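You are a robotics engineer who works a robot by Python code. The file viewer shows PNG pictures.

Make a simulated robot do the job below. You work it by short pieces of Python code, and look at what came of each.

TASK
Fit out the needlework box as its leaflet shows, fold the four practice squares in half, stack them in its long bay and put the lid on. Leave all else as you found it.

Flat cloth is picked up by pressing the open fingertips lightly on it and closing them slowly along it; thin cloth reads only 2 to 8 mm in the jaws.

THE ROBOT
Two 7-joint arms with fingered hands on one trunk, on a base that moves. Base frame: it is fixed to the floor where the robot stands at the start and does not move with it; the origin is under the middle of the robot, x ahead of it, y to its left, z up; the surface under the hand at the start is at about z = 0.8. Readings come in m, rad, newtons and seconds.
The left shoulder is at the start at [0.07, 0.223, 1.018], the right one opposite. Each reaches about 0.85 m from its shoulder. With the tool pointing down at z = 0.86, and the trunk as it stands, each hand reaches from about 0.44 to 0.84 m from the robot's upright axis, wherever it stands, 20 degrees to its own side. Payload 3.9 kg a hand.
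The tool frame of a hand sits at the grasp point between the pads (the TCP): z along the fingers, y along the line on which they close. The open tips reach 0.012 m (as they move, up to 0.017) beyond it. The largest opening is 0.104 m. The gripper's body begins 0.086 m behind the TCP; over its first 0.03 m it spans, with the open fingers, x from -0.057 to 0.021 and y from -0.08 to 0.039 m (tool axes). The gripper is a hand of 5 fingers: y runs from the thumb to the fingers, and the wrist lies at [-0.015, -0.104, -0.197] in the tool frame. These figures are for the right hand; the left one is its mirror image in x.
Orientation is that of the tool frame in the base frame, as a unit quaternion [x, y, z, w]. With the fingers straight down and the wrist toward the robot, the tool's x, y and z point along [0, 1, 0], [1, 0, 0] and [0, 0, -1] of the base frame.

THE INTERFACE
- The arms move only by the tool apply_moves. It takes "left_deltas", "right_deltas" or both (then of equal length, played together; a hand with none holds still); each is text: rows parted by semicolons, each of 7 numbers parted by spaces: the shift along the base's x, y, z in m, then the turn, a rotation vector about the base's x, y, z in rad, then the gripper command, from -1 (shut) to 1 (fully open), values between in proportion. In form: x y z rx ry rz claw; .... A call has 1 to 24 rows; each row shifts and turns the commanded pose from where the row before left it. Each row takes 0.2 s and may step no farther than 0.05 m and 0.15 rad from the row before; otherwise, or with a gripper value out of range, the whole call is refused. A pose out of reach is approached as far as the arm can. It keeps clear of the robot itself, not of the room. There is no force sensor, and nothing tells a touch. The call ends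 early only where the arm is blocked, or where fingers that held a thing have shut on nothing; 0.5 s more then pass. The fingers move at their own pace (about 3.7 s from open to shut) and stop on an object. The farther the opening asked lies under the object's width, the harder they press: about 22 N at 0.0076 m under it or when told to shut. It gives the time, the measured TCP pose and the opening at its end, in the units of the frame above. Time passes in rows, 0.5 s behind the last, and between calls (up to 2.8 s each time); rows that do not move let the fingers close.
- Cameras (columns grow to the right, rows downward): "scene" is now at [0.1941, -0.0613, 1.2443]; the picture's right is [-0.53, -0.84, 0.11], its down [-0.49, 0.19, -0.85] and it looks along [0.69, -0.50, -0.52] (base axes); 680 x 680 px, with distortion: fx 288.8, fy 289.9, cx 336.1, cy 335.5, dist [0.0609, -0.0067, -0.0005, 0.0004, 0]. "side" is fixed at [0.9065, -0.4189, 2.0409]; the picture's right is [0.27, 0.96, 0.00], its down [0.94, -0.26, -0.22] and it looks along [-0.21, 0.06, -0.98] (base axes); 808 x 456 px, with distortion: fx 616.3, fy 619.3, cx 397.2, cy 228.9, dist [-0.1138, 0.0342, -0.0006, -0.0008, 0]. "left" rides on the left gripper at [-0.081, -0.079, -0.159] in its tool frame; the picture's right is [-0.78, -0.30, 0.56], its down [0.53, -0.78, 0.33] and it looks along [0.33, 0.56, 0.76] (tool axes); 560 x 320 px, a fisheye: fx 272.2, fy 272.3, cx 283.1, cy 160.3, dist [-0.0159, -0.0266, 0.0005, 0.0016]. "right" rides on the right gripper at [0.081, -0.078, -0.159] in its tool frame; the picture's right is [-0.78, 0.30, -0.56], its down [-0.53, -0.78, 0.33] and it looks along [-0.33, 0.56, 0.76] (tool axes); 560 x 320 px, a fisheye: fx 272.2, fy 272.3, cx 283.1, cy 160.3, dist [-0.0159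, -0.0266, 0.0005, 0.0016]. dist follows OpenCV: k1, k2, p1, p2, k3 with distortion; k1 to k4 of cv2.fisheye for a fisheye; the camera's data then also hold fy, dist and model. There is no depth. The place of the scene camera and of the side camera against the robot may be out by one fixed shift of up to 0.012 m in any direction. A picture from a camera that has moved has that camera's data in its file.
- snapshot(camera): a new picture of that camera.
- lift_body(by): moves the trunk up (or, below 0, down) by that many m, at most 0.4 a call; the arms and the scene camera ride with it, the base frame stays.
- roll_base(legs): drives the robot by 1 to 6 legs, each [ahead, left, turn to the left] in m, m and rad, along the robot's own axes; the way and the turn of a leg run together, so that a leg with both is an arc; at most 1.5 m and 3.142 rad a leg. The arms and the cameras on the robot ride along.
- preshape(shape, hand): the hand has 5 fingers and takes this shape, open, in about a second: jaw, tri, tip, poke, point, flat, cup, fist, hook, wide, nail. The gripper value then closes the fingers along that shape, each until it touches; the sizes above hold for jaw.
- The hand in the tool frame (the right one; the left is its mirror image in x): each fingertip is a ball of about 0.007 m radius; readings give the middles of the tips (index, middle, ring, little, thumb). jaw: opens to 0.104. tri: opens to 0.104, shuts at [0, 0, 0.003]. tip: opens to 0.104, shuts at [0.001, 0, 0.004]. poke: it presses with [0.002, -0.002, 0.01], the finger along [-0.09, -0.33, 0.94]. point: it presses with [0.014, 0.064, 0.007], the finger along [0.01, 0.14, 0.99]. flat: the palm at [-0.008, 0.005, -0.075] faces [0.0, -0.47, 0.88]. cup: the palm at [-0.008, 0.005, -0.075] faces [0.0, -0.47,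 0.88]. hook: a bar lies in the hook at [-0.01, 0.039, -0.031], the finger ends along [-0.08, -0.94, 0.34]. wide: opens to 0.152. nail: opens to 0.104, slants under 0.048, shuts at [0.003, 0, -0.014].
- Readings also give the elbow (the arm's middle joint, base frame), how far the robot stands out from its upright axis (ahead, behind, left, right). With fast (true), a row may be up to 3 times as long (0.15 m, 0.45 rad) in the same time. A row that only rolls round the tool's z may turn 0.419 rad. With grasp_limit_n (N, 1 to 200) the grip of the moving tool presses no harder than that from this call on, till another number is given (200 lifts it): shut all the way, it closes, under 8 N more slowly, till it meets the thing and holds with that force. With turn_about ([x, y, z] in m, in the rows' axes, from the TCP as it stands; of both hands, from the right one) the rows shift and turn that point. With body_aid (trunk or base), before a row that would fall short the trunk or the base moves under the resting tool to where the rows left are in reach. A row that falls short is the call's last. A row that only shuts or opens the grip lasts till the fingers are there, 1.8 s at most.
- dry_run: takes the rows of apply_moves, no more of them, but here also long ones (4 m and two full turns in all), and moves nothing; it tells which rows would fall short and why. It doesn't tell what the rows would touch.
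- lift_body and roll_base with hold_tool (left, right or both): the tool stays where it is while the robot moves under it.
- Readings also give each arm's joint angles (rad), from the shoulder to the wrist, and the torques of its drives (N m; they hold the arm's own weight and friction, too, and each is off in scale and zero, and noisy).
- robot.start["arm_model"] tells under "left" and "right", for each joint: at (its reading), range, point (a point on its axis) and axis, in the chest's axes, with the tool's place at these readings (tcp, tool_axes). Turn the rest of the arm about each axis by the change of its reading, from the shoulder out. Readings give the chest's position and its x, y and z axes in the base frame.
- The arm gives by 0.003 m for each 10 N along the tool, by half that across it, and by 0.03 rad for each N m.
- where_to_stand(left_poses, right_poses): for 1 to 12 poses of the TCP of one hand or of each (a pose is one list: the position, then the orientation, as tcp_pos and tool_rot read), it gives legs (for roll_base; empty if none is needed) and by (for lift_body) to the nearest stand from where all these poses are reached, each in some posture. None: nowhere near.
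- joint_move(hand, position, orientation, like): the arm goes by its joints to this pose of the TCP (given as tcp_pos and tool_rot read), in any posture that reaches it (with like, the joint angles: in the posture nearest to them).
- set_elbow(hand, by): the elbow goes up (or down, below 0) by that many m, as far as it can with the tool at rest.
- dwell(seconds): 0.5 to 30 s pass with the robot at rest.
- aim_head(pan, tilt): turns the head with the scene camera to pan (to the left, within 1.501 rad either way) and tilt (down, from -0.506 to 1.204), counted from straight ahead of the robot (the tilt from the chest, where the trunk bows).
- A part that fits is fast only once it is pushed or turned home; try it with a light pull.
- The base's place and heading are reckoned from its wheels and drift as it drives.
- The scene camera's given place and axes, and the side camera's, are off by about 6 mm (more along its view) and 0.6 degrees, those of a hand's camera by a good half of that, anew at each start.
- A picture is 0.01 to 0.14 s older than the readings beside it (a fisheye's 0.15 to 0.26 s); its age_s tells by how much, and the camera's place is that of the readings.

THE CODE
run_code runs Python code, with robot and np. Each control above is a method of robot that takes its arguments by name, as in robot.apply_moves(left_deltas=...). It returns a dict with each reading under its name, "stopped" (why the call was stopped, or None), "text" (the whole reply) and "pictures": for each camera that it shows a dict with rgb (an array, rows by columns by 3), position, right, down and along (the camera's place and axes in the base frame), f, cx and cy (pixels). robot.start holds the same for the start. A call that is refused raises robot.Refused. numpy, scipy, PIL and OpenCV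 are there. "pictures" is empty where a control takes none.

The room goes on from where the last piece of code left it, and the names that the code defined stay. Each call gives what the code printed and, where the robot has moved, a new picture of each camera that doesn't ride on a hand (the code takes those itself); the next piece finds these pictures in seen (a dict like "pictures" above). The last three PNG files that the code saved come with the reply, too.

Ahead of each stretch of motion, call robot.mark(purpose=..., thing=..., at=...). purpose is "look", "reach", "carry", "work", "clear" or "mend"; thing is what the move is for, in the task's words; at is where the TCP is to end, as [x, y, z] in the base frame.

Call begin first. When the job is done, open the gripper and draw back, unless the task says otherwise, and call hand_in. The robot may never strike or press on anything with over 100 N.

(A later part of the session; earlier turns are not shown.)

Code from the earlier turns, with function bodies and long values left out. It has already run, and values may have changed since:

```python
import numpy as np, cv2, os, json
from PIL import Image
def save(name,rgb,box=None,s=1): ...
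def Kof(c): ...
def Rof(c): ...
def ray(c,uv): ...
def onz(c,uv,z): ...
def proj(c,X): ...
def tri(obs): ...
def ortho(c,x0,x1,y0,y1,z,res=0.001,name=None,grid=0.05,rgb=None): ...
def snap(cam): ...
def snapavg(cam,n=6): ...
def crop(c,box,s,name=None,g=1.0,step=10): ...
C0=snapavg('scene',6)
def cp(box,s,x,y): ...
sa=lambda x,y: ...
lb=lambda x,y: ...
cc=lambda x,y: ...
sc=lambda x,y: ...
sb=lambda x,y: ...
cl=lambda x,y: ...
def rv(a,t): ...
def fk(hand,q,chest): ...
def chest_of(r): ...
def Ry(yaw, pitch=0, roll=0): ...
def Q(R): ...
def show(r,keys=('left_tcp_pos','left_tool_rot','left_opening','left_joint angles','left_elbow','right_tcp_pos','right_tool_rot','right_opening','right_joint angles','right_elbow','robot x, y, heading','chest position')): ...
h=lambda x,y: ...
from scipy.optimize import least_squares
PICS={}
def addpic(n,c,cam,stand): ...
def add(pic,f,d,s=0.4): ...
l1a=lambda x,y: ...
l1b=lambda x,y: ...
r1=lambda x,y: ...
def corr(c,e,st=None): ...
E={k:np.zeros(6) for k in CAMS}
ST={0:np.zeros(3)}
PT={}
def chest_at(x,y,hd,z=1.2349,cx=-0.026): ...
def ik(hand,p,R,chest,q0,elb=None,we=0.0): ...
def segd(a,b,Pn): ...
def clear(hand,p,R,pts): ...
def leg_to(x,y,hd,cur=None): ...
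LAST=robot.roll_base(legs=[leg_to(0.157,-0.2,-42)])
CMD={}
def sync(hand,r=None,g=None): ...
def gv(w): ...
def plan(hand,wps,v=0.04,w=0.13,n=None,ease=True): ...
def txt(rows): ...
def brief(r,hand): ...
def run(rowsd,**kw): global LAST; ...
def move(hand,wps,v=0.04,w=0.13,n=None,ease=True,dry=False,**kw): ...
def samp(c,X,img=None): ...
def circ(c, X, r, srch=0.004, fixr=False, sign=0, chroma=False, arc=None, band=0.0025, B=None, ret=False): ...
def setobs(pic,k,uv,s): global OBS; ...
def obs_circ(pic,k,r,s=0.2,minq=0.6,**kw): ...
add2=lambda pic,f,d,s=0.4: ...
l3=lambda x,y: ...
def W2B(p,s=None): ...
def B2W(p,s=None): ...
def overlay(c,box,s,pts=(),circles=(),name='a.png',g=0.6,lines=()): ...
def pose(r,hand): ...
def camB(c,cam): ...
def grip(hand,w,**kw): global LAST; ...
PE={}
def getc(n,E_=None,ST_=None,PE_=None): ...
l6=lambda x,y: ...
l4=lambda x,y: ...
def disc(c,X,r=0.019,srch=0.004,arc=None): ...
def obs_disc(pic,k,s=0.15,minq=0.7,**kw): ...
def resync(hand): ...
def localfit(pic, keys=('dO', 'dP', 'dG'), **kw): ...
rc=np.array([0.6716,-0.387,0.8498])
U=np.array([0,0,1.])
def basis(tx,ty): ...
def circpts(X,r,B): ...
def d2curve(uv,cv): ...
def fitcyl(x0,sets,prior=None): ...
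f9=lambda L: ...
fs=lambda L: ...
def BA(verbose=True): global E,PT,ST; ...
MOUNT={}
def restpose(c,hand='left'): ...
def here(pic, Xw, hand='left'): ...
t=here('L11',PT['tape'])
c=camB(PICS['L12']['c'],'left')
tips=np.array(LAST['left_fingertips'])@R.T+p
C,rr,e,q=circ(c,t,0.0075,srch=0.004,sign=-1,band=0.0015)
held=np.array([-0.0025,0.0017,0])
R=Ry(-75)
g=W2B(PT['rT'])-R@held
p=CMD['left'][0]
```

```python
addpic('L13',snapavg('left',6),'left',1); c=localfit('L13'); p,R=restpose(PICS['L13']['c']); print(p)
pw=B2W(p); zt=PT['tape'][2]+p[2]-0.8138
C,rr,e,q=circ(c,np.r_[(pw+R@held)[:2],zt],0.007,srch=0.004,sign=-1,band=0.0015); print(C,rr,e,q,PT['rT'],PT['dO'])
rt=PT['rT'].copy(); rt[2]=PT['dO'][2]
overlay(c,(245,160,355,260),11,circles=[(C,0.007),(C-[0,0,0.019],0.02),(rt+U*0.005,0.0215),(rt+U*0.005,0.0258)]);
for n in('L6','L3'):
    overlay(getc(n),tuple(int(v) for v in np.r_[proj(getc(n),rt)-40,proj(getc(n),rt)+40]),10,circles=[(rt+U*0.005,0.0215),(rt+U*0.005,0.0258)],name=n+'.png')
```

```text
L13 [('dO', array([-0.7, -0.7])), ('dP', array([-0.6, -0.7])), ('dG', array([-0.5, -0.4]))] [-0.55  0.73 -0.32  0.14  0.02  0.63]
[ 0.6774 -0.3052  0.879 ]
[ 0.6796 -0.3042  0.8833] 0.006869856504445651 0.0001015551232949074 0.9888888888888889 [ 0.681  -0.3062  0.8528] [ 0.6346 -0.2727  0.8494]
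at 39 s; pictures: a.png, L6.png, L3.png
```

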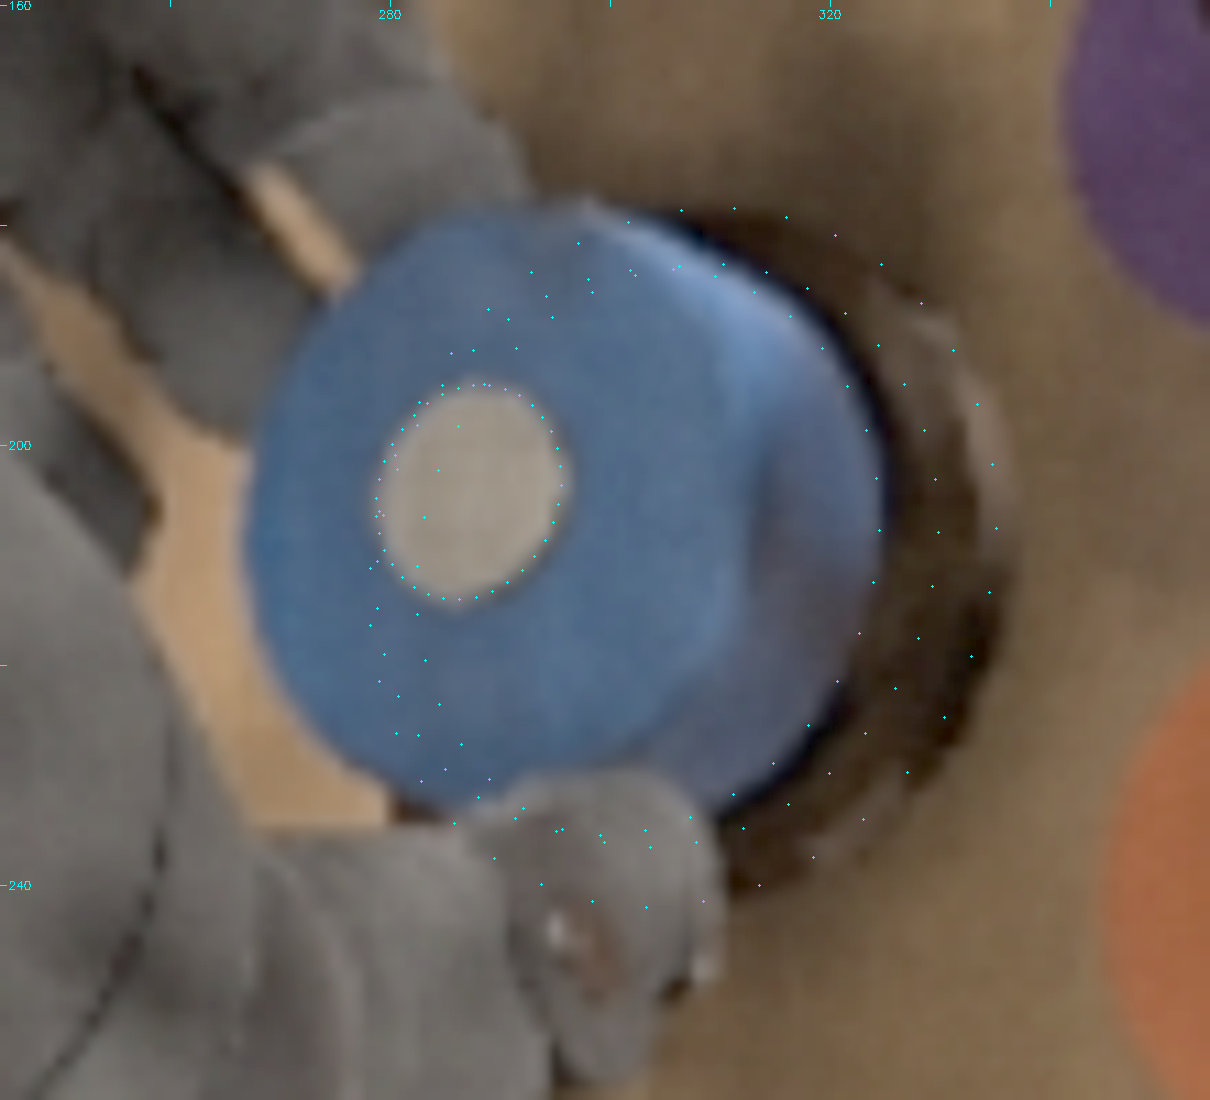

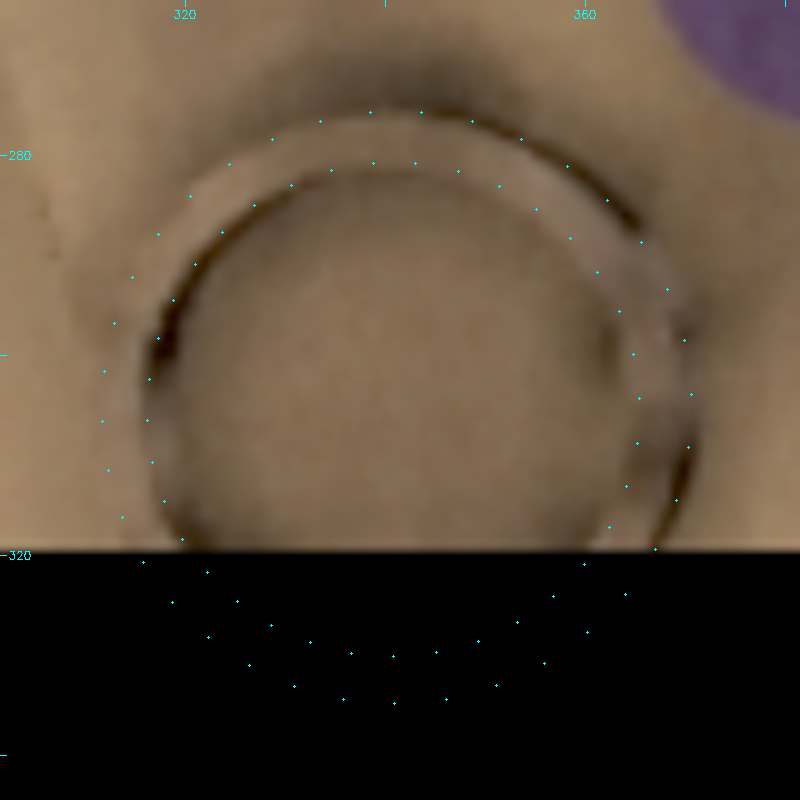

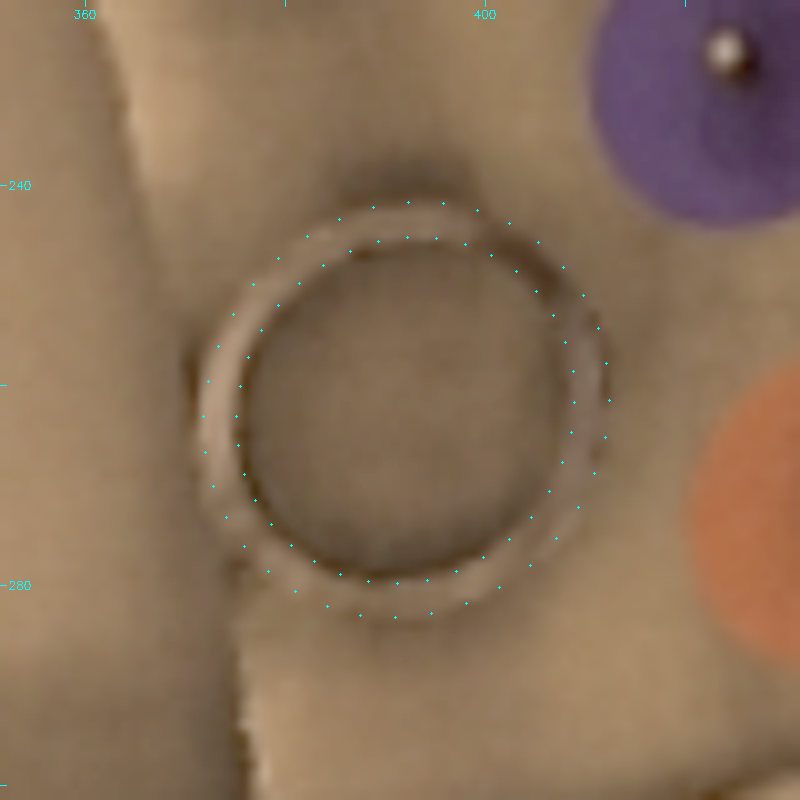

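```python
for n in('L3','S0','L1'):
    print(n,circ(getc(n),rt+U*0.005,0.021,srch=0.0015,sign=1,band=0.0012))
cm=CMD['left'][0]+np.array([0.0018,-0.002,0]); cm[2]=0.8730
move('left',[(cm,)],v=0.003)
```

```text
L3 (array([ 0.6816, -0.3063,  0.8544]), np.float64(0.021430159044305074), 0.0001376732856899071, 0.8444444444444444)
S0 (array([ 0.6811, -0.306 ,  0.8544]), np.float64(0.021779662070316334), 0.00018901482900763114, 0.6777777777777778)
L1 (array([ 0.682 , -0.3069,  0.8544]), np.float64(0.021548542592532284), 0.00019430436098204218, 0.5888888888888889)
left t40.5 stop None tcp [ 0.6808 -0.3072  0.8723] err mm [ 0.4 -0.5 -0.7] rot err deg [0.   0.   0.06] open 0.0312 elb [0.598, 0.084, 1.137] q [ 0.88  1.13 -1.22  1.8   1.15 -0.72  0.12]
at 40 s; pictures: scene, side
```

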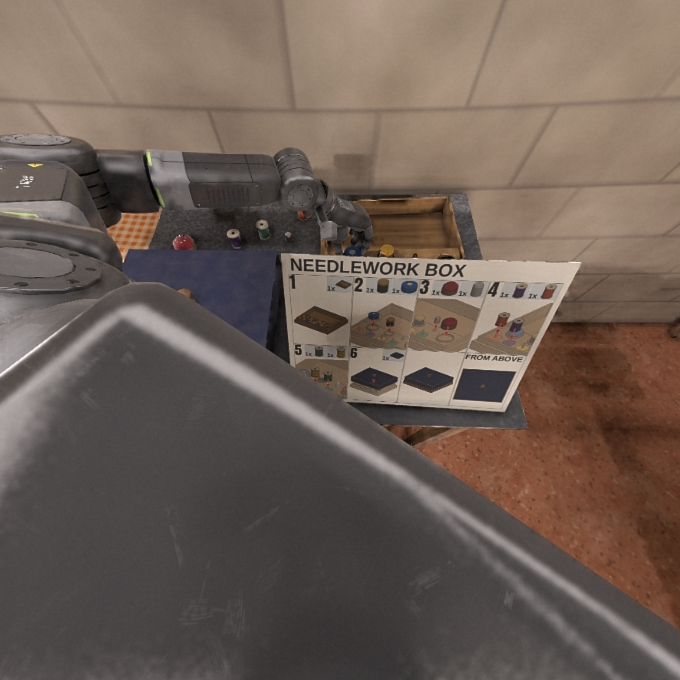

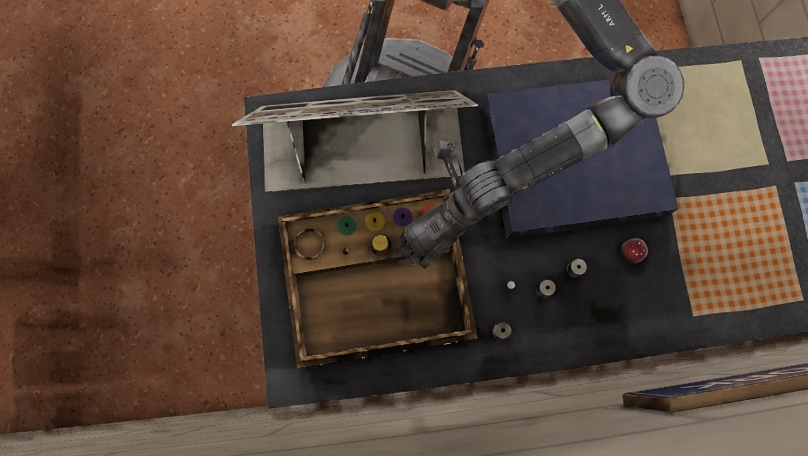

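```python
addpic('L14',snapavg('left',6),'left',1); c=localfit('L14'); p,R=restpose(PICS['L14']['c']); print(p)
pw=B2W(p); zt=PT['tape'][2]+p[2]-0.8138
C,rr,e,q=circ(c,np.r_[(pw+R@held)[:2],zt],0.007,srch=0.004,sign=-1,band=0.0015); print(C,rr,e,q,PT['rT'])
overlay(c,(245,160,355,260),11,circles=[(C,0.007),(C-[0,0,0.019],0.02),(rt+U*0.006,0.021),(rt+U*0.006,0.025)],g=0.5);
```

```text
L14 [('dO', array([ 0.4, -0.3])), ('dP', array([ 0.4, -0.3])), ('dG', array([ 0.6, -0.1]))] [ 0.26  0.17 -0.59  0.4   0.27  0.19]
[ 0.6795 -0.307   0.8722]
[ 0.6806 -0.3072  0.8765] 0.00708306335766166 0.0001866357530542432 0.8333333333333334 [ 0.681  -0.3062  0.8528]
at 40 s; pictures: a.png
```

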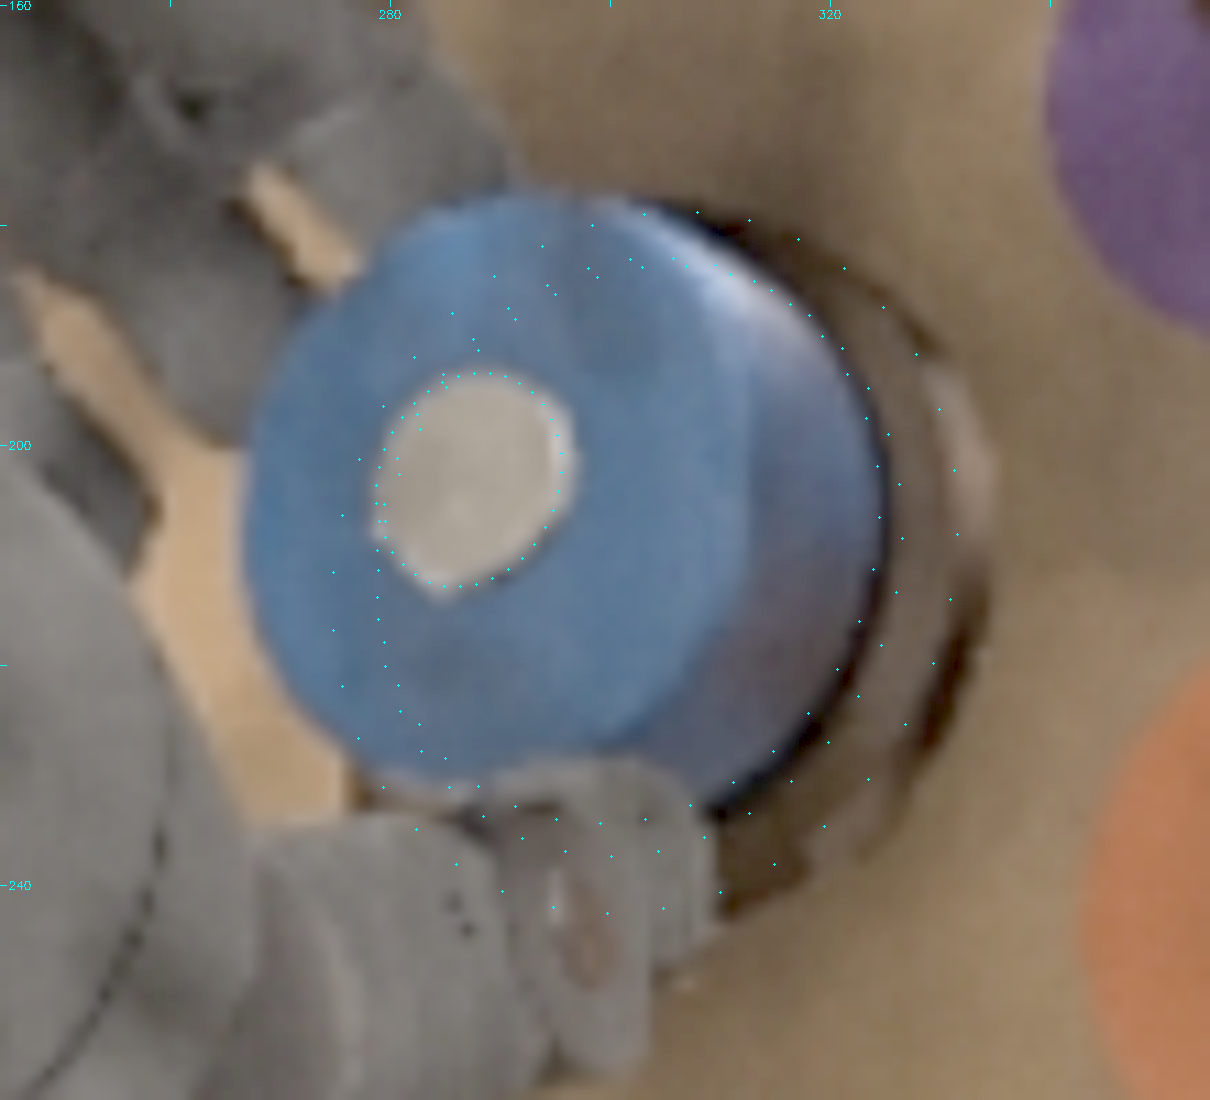

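```python
cm=CMD['left'][0]+np.array([0.0012,0.0008,0])
move('left',[([cm[0],cm[1],0.872],),([cm[0],cm[1],0.8655],)],v=0.0025); print(LAST['left_joint torques'])
```

```text
left t41.8 stop None tcp [ 0.682  -0.3072  0.8672] err mm [ 0.4 -1.3  1.7] rot err deg [-0.33 -0.16  0.06] open 0.0332 elb [0.597, 0.084, 1.135] q [ 0.87  1.13 -1.22  1.79  1.14 -0.7   0.12]
[9.37, 7.3, 6.14, 2.17, -0.02, 0.32, 0.02]
at 42 s; pictures: scene, side
```

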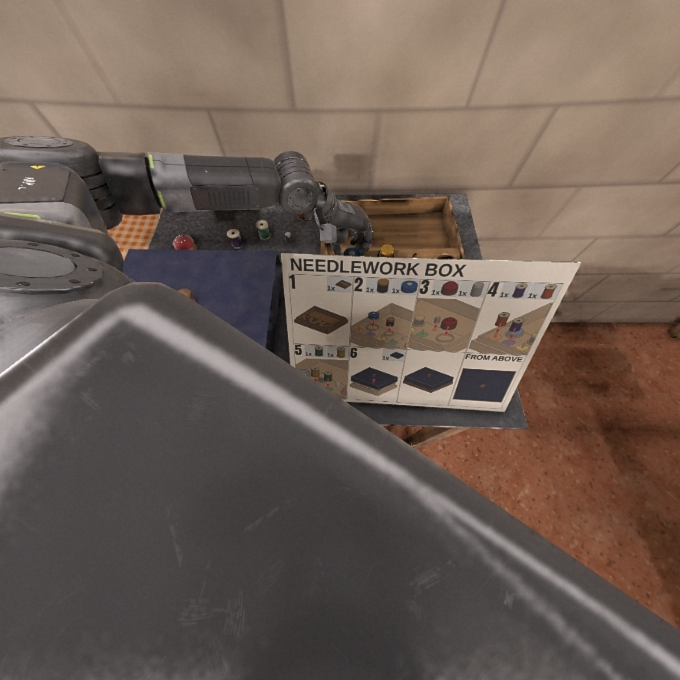

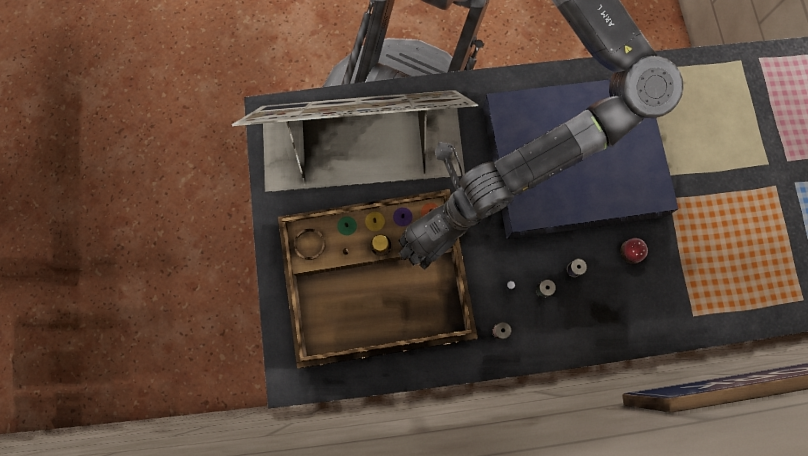

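```python
addpic('L15',snapavg('left',6),'left',1); c=localfit('L15'); p,R=restpose(PICS['L15']['c']); print(p)
pw=B2W(p); zt=PT['tape'][2]+p[2]-0.8138; rt[:2]=[0.6815,-0.3063]
C,rr,e,q=circ(c,np.r_[(pw+R@held)[:2],zt],0.007,srch=0.004,sign=-1,band=0.0015); print(C,rr,e,q)
overlay(c,(245,160,355,260),11,circles=[(rt+U*0.019,0.007),(rt+U*0.006,0.0213),(rt+U*0.006,0.025)],g=0.5);
```

```text
L15 [('dO', array([-0.1, -0.2])), ('dP', array([-0.1, -0.3])), ('dG', array([-0.1, -0.2]))] [-0.06  0.27 -0.01  0.19  0.03  0.15]
[ 0.6805 -0.307   0.8671]
[ 0.6818 -0.3058  0.8714] 0.006985962238308749 0.0001017040937752239 0.9666666666666667
at 42 s; pictures: a.png
```

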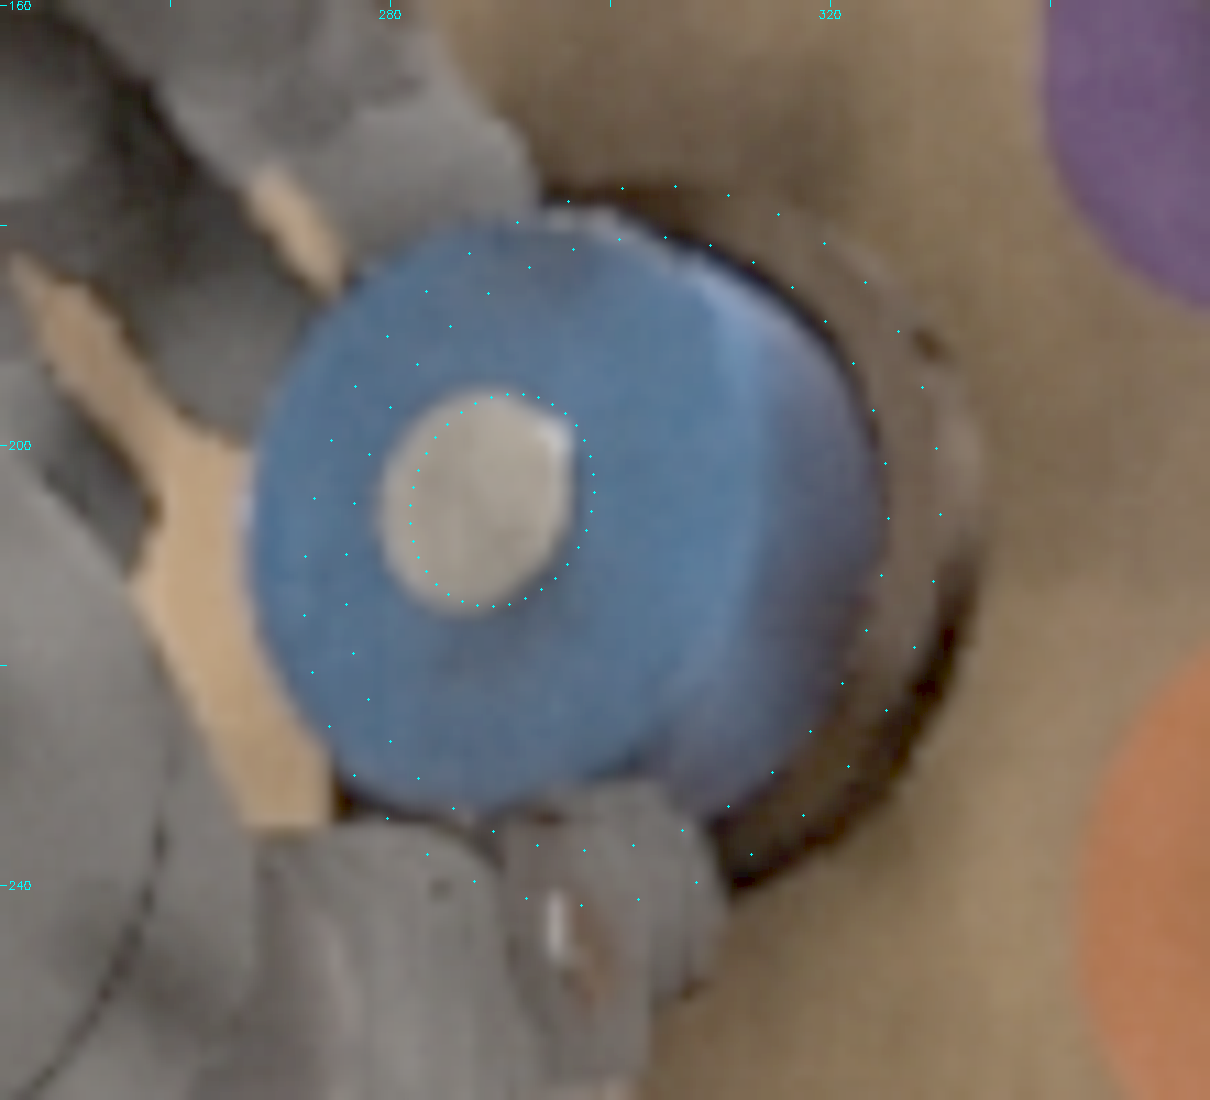

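```python
robot.mark(purpose='clear',thing='tape measure',at=[0.682,-0.306,0.90])
cm=CMD['left'][0].copy()
move('left',[(cm+[0,0,0.002],None,gv(0.046))],n=3)
move('left',[(cm+[0,0,0.035],None,gv(0.056))],v=0.02)
```

```text
left t43.2 stop None tcp [ 0.6816 -0.3061  0.8662] err mm [ 0.  -0.2 -1.3] rot err deg [0.   0.   0.06] open 0.0436 elb [0.597, 0.084, 1.135] q [ 0.87  1.13 -1.22  1.79  1.15 -0.7   0.12]
left t44.2 stop None tcp [ 0.6817 -0.306   0.8999] err mm [ 0.1 -0.1 -0.6] rot err deg [-0.11 -0.01  0.06] open 0.054 elb [0.598, 0.089, 1.147] q [ 0.91  1.16 -1.18  1.85  1.19 -0.77  0.12]
at 44 s; pictures: scene, side
```

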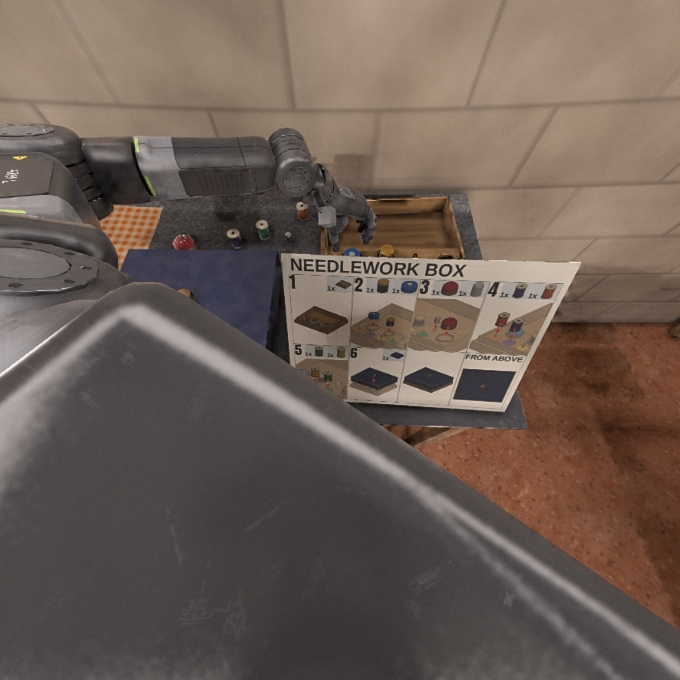

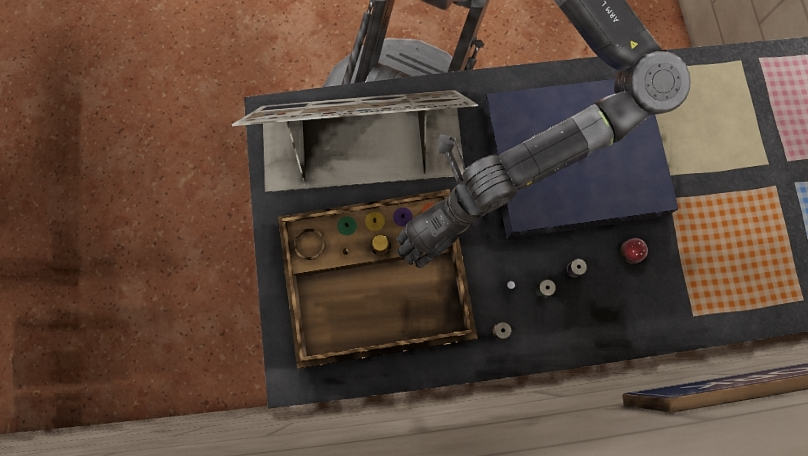

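```python
addpic('L16',snapavg('left',6),'left',1); c=localfit('L16')
C,rr,e,q=circ(c,rt+U*0.019,0.007,srch=0.004,sign=-1,band=0.0015); print(C,rr,e,q)
overlay(c,(255,120,385,270),7,circles=[(rt+U*0.019,0.007),(rt+U*0.006,0.0213),(rt+U*0.006,0.025),(rc+U*0.0305,0.0148)],g=0.5)
PIN,e_=tri([(getc('S0'),sc(878,400)),(getc('L1'),l1b(150,878))]); print(PIN,e_)
pb=np.r_[PIN[:2],0.7995]; ims=[]
for n in('S0','L1','R1','C2','C3'):
    c=getc(n); u=proj(c,pb+U*0.015); b=(int(u[0])-20,int(u[1])-20,int(u[0])+20,int(u[1])+20)
    ims.append(overlay(c,b,7,circles=[(pb,0.0245),(pb+U*0.018,0.0245)],name=None))
Image.fromarray(np.hstack(ims)).save('b.png')
crop(C0,(400,300,450,380),12,'c.png',0.8)
```

```text
L16 [('dO', array([0.4, 0.4])), ('dP', array([0.4, 0.2])), ('dG', array([0.5, 0.2]))] [ 0.37 -0.27  0.19  0.42  0.2   0.08]
[ 0.6821 -0.3054  0.8684] 0.007262182601125166 0.00019153479663564345 0.9666666666666667
[0.8169 0.1149 0.8183] [0.0005, 0.0005]
at 44 s; pictures: a.png, b.png, c.png
```

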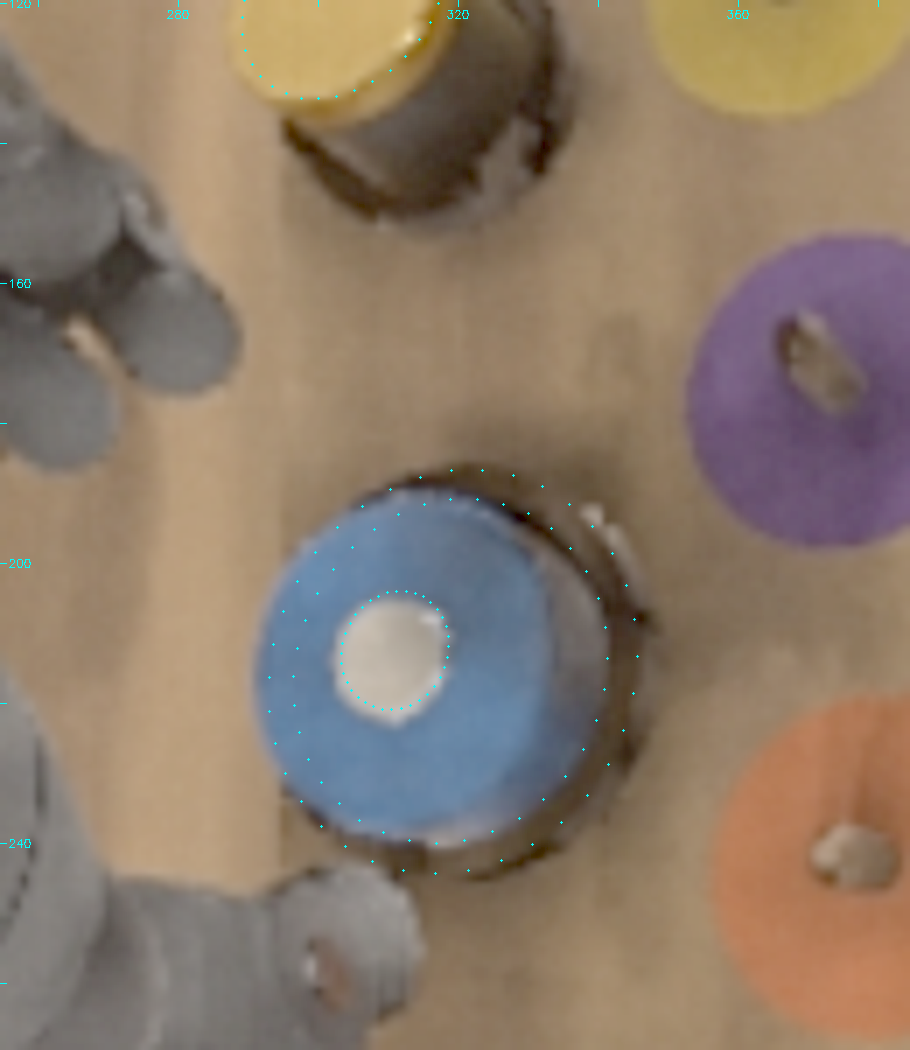

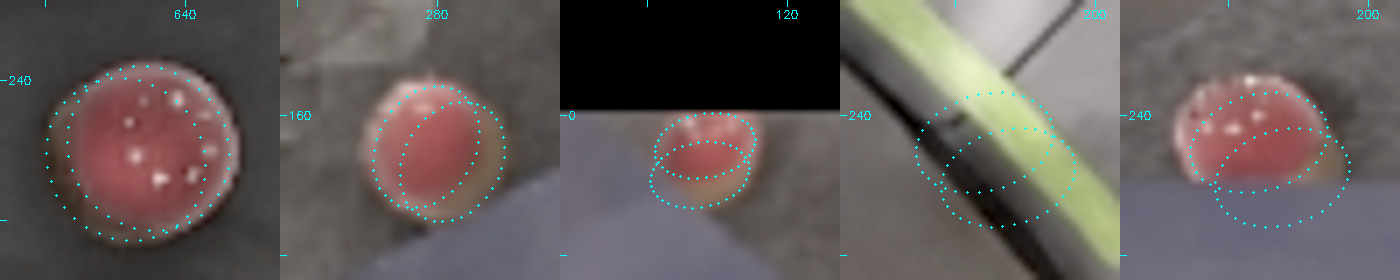

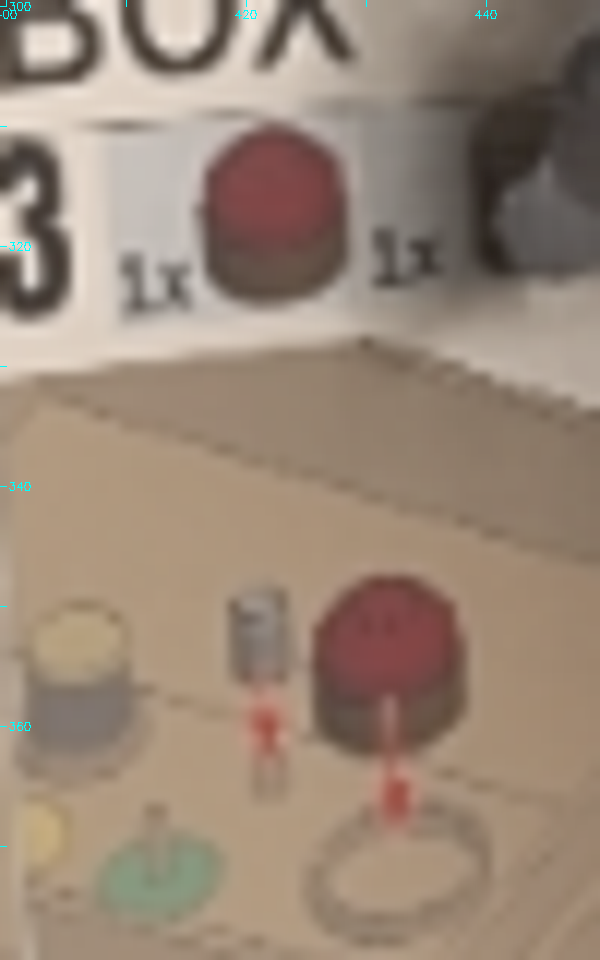

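```python
t=W2B(pb); p=CMD['left'][0]
wps=[([0.71,-0.25,0.935],Ry(-73),gv(0.06)),([0.80,0.03,0.925],Ry(-66),gv(0.068)),([t[0],t[1]-0.001,0.872],Ry(-65),gv(0.068))]
move('left',wps,dry=True)
robot.mark(purpose='reach',thing='pincushion',at=[t[0],t[1],0.816])
move('left',wps)
```

```text
14 every row is in reach
left fingertips at the last pose, as now bent (base frame): [[0.825, 0.079, 0.867], [0.841, 0.085, 0.867], [0.856, 0.092, 0.871], [0.871, 0.097, 0.883], [0.801, 0.144, 0.868]]
left t47.5 stop None tcp [0.8162 0.1121 0.8714] err mm [ 0.7 -0.1 -0.6] rot err deg [-0.39  0.15 -0.29] open 0.0688 elb [0.533, 0.196, 1.23] q [ 0.89  1.63 -1.63  1.04  2.86 -0.85 -1.66]
at 47 s; pictures: scene, side
```

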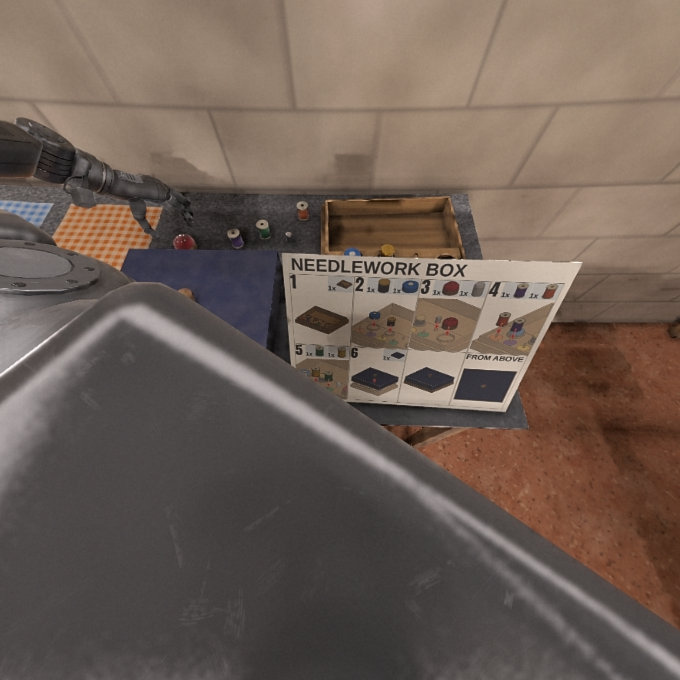

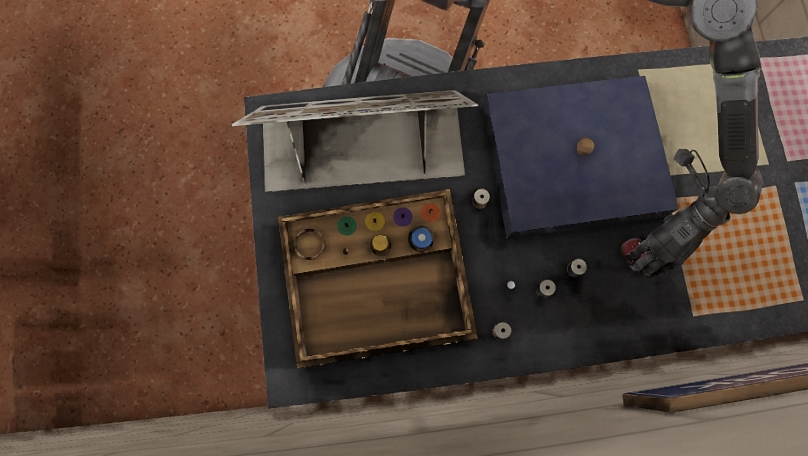

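```python
addpic('L17',snapavg('left',6),'left',1); c=getc('L17')
save('a.png',(255*(c['rgb']/255.)**0.7).astype(np.uint8),None,2.5)
overlay(c,(260,160,380,280),9,circles=[(pb,0.0245),(pb+U*0.018,0.0245)],name='b.png');
```

```text
at 47 s; pictures: a.png, b.png
```

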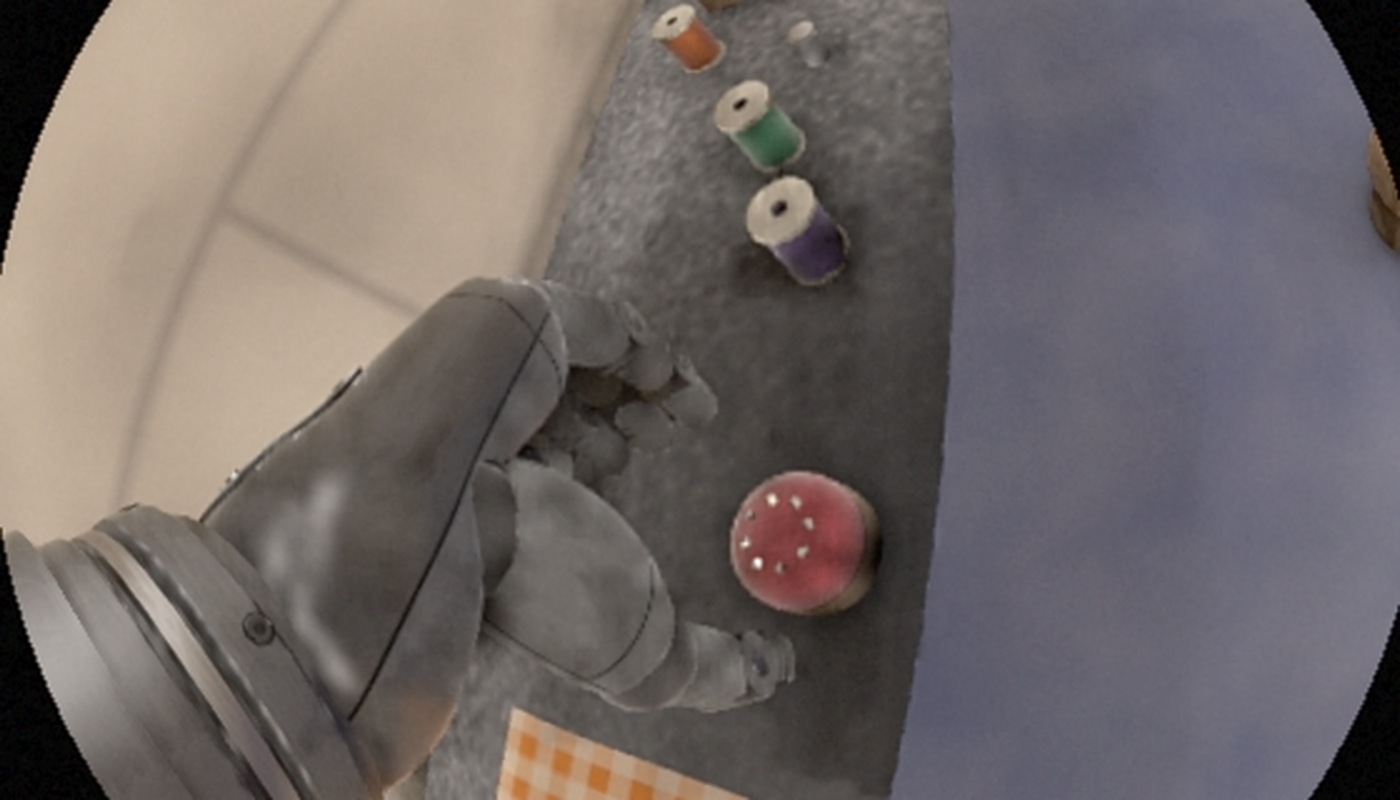

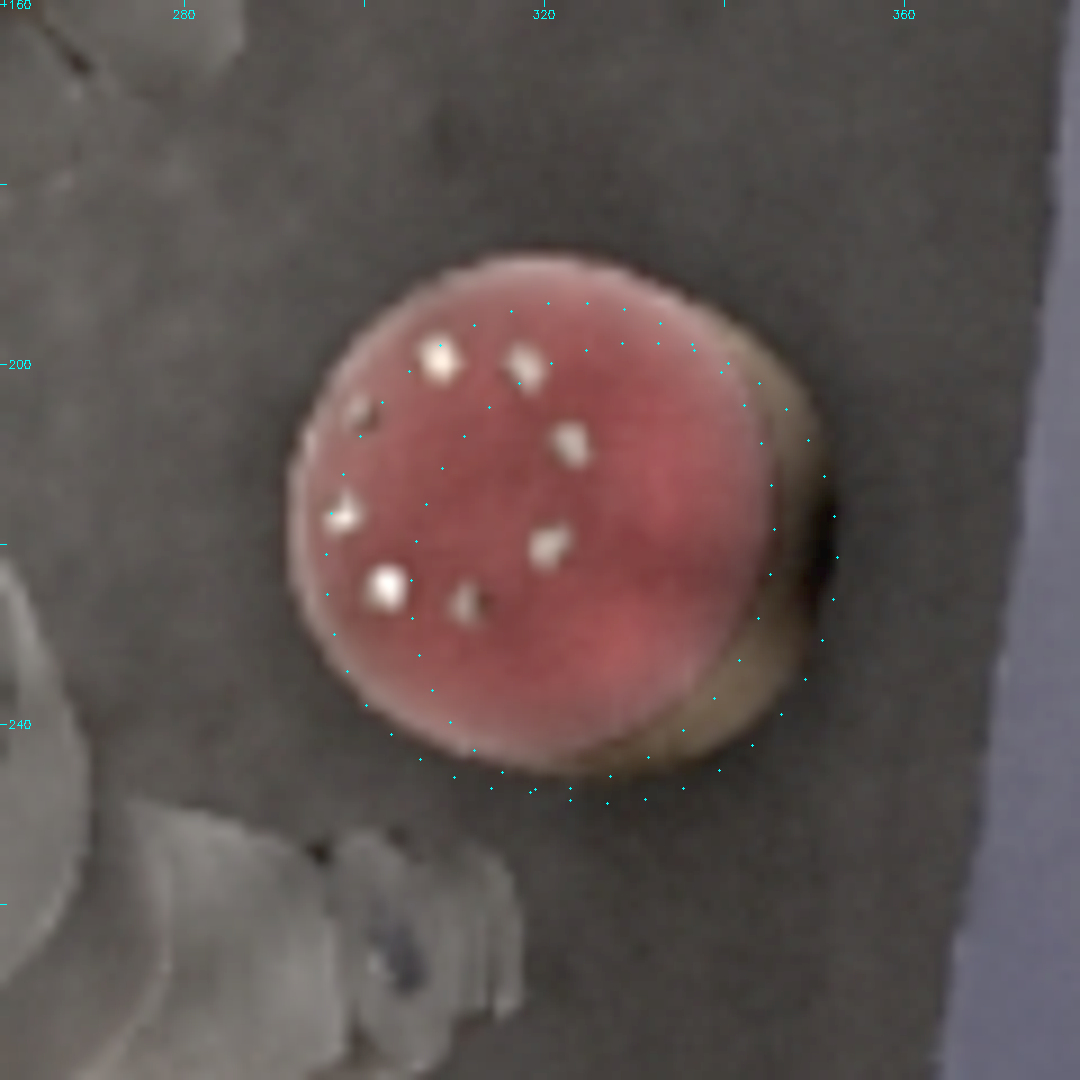

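```python
f17=lambda L:np.array([cp((260,160),9,*p) for p in L])
def fit2d(Pn,r=None):
    s=least_squares(lambda x:np.hypot(*(Pn[:,:2]-x[:2]).T)-(r or x[2]),np.r_[Pn[:,:2].mean(0),0.02] if r is None else np.r_[Pn[:,:2].mean(0)+[0.008,0],r],x_scale=0.001); return s.x,np.abs(s.fun).max()
obs_circ('L17','pur',0.0157,srch=0.004,sign=-1,s=0.2); obs_circ('L17','grn',0.0157,srch=0.004,sign=-1,s=0.25); obs_circ('L17','org',0.0157,srch=0.004,sign=-1,s=0.3)
BA(False); c=getc('L17'); print(PE['L17']*1000,ST,E['left']*1000)
eb=f17([(750,335),(795,385),(825,445),(838,520),(828,600),(800,668),(755,722),(700,758),(640,775)]); em=f17([(720,325),(760,390),(778,470),(772,560),(745,630),(700,700),(650,742),(590,765)])
print(fit2d(onz(c,eb,0.7995)),fit2d(onz(c,eb,0.7995),0.025))
for z in(0.812,0.815,0.818,0.821): print(z,fit2d(onz(c,em,z),0.025))
pins=onz(c,f17([(438,358),(526,366),(571,443),(550,546),(467,603),(387,588),(343,514),(358,412)]),0.833); print(pins.mean(0),fit2d(pins))
pb2=np.r_[fit2d(onz(c,eb,0.7995),0.025)[0][:2],0.7995]; t=here('L17',pb2); print(t)
R=Ry(-56); g=t-R@np.array([0.002,0,0]); g[2]=t[2]+0.0168
move('left',[(g+[0,0,0.025],R),(g,R)],v=0.02,dry=True)
```

```text
L17 pur d mm [ 0.7 -3.5] r 0.0158 e 0.0002 q 0.72 
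L17 grn d mm [ 0.8 -3.9] r 0.0157 e 0.0002 q 0.72 
L17 org d mm [ 0.4 -4.1] r 0.0156 e 0.0003 q 0.57 SKIP
[ 0.0946  0.3362  0.0775 -0.8516  0.1867  0.1135] {0: array([0., 0., 0.]), 1: array([ 0.0002, -0.0031,  0.0079])} [-1.3059  0.8832 -2.6361 -1.2987  4.557  -1.1377]
(array([0.8155, 0.1128, 0.0256]), np.float64(0.00034742860528229336)) (array([0.8148, 0.113 , 0.025 ]), np.float64(0.0006765487775504467))
0.812 (array([0.8164, 0.1126, 0.025 ]), np.float64(0.000937987497135976))
0.815 (array([0.8153, 0.1131, 0.025 ]), np.float64(0.0007781267321884423))
0.818 (array([0.8142, 0.1136, 0.025 ]), np.float64(0.0006233386710165212))
0.821 (array([0.8131, 0.114 , 0.025 ]), np.float64(0.0004737401408976896))
[0.8163 0.1122 0.833 ] (array([0.8164, 0.112 , 0.0123]), np.float64(0.0005024208868268515))
[0.8154 0.1108 0.7998]
4 left hand would fall short: row 3, 4 (row 3: joint 3, 5 at its end (1 is at the shoulder); short by 0.006 m and 0.0 rad; another posture of the arm reaches the last pose; with body_aid the robot looks for a place from which the rows are in reach)
left fingertips at the last pose, as now bent (base frame): [[0.832, 0.072, 0.812], [0.847, 0.082, 0.812], [0.861, 0.091, 0.816], [0.872, 0.099, 0.828], [0.791, 0.144, 0.813]]
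at 47 s; pictures: scene, side
```

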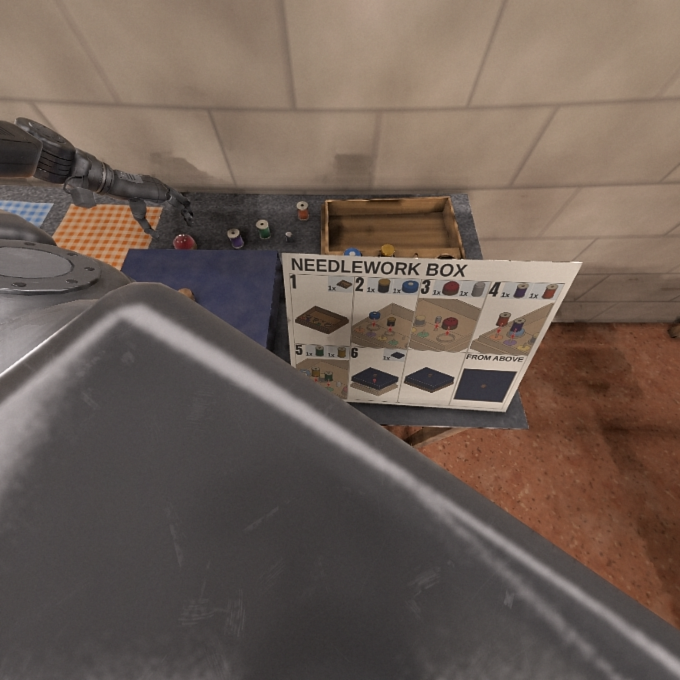

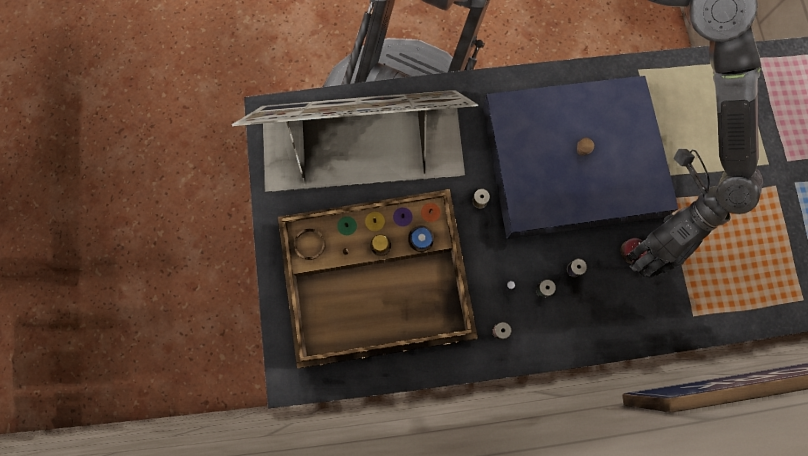

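```python
ch=chest_of(LAST); q=np.array(LAST['left_joint angles'])
for yaw in(-65,-50,-40,-30):
    R=Ry(yaw); g=t-R@np.array([0.002,0,0]); g[2]=t[2]+0.0168
    for ez in(1.05,1.1,1.15,1.2):
        qq,e,pts=ik('left',g,R,ch,q,ez,1.0); print(yaw,ez,round(e,4),np.round(qq,2),pts[3])
    move('left',[(g+[0,0,0.035],R),(g,R)],v=0.02,dry=True)
```

```text
-65 1.05 0.0 [-0.17  0.95  0.6   0.96  1.5  -1.3  -1.34] [0.4853 0.1684 1.0502]
-65 1.1 0.0 [-0.35  1.14  0.34  0.96  1.91 -1.09 -1.37] [0.493  0.1968 1.1002]
-65 1.15 0.0 [-0.46  1.32  0.06  0.96  2.36 -0.91 -1.5 ] [0.5126 0.2033 1.1502]
-65 1.2 0.0001 [-0.22  1.49 -0.53  0.96  2.84 -0.82 -1.71] [0.538  0.1912 1.1912]
4 left hand would fall short: row 3, 4 (row 3: joint 3, 5 at its end (1 is at the shoulder); short by 0.017 m and 0.0 rad; another posture of the arm reaches the last pose; with body_aid the robot looks for a place from which the rows are in reach)
left fingertips at the last pose, as now bent (base frame): [[0.826, 0.07, 0.812], [0.842, 0.078, 0.812], [0.857, 0.084, 0.816], [0.87, 0.09, 0.828], [0.797, 0.148, 0.813]]
-50 1.05 0.0028 [ 1.76  1.65 -2.55  1.17  2.84 -0.53 -1.48] [0.5236 0.2066 1.2114]
-50 1.1 0.0027 [ 1.76  1.65 -2.55  1.17  2.84 -0.53 -1.48] [0.5239 0.2064 1.2115]
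-50 1.15 0.0027 [ 1.76  1.65 -2.55  1.17  2.84 -0.53 -1.48] [0.5241 0.2062 1.2115]
-50 1.2 0.0026 [ 1.76  1.65 -2.55  1.17  2.84 -0.53 -1.48] [0.5243 0.206  1.2116]
5 left hand would fall short: row 5 (row 5: joint 3, 5 at its end (1 is at the shoulder); short by 0.009 m and 0.0 rad; another posture of the arm reaches the last pose; with body_aid the robot looks for a place from which the rows are in reach)
left fingertips at the last pose, as now bent (base frame): [[0.836, 0.074, 0.812], [0.85, 0.086, 0.812], [0.862, 0.096, 0.816], [0.873, 0.105, 0.828], [0.787, 0.142, 0.813]]
-40 1.05 0.0018 [ 1.84  1.72 -2.55  1.26  2.57 -0.4  -1.14] [0.5076 0.2186 1.2048]
-40 1.1 0.0011 [ 1.83  1.71 -2.55  1.25  2.6  -0.4  -1.16] [0.5092 0.2175 1.2057]
-40 1.15 0.0006 [ 1.82  1.71 -2.55  1.25  2.63 -0.4  -1.18] [0.5106 0.2165 1.2064]
-40 1.2 0.0001 [ 1.81  1.7  -2.55  1.24  2.65 -0.4  -1.2 ] [0.5119 0.2156 1.207 ]
6 every row is in reach
left fingertips at the last pose, as now bent (base frame): [[0.842, 0.078, 0.812], [0.854, 0.092, 0.812], [0.864, 0.104, 0.816], [0.873, 0.115, 0.828], [0.783, 0.136, 0.813]]
-30 1.05 0.003 [ 1.94  1.8  -2.55  1.35  2.02 -0.33 -0.54] [0.4892 0.2299 1.1928]
-30 1.1 0.0018 [ 1.92  1.79 -2.55  1.34  2.07 -0.32 -0.58] [0.4924 0.2281 1.1954]
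-30 1.15 0.0008 [ 1.9   1.77 -2.55  1.34  2.11 -0.31 -0.61] [0.4949 0.2267 1.1973]
-30 1.2 0.0 [ 1.87  1.76 -2.53  1.33  2.17 -0.3  -0.64] [0.498  0.225  1.2003]
8 every row is in reach
left fingertips at the last pose, as now bent (base frame): [[0.848, 0.083, 0.812], [0.857, 0.099, 0.812], [0.865, 0.113, 0.816], [0.872, 0.125, 0.828], [0.779, 0.13, 0.813]]
at 47 s; pictures: scene, side
```

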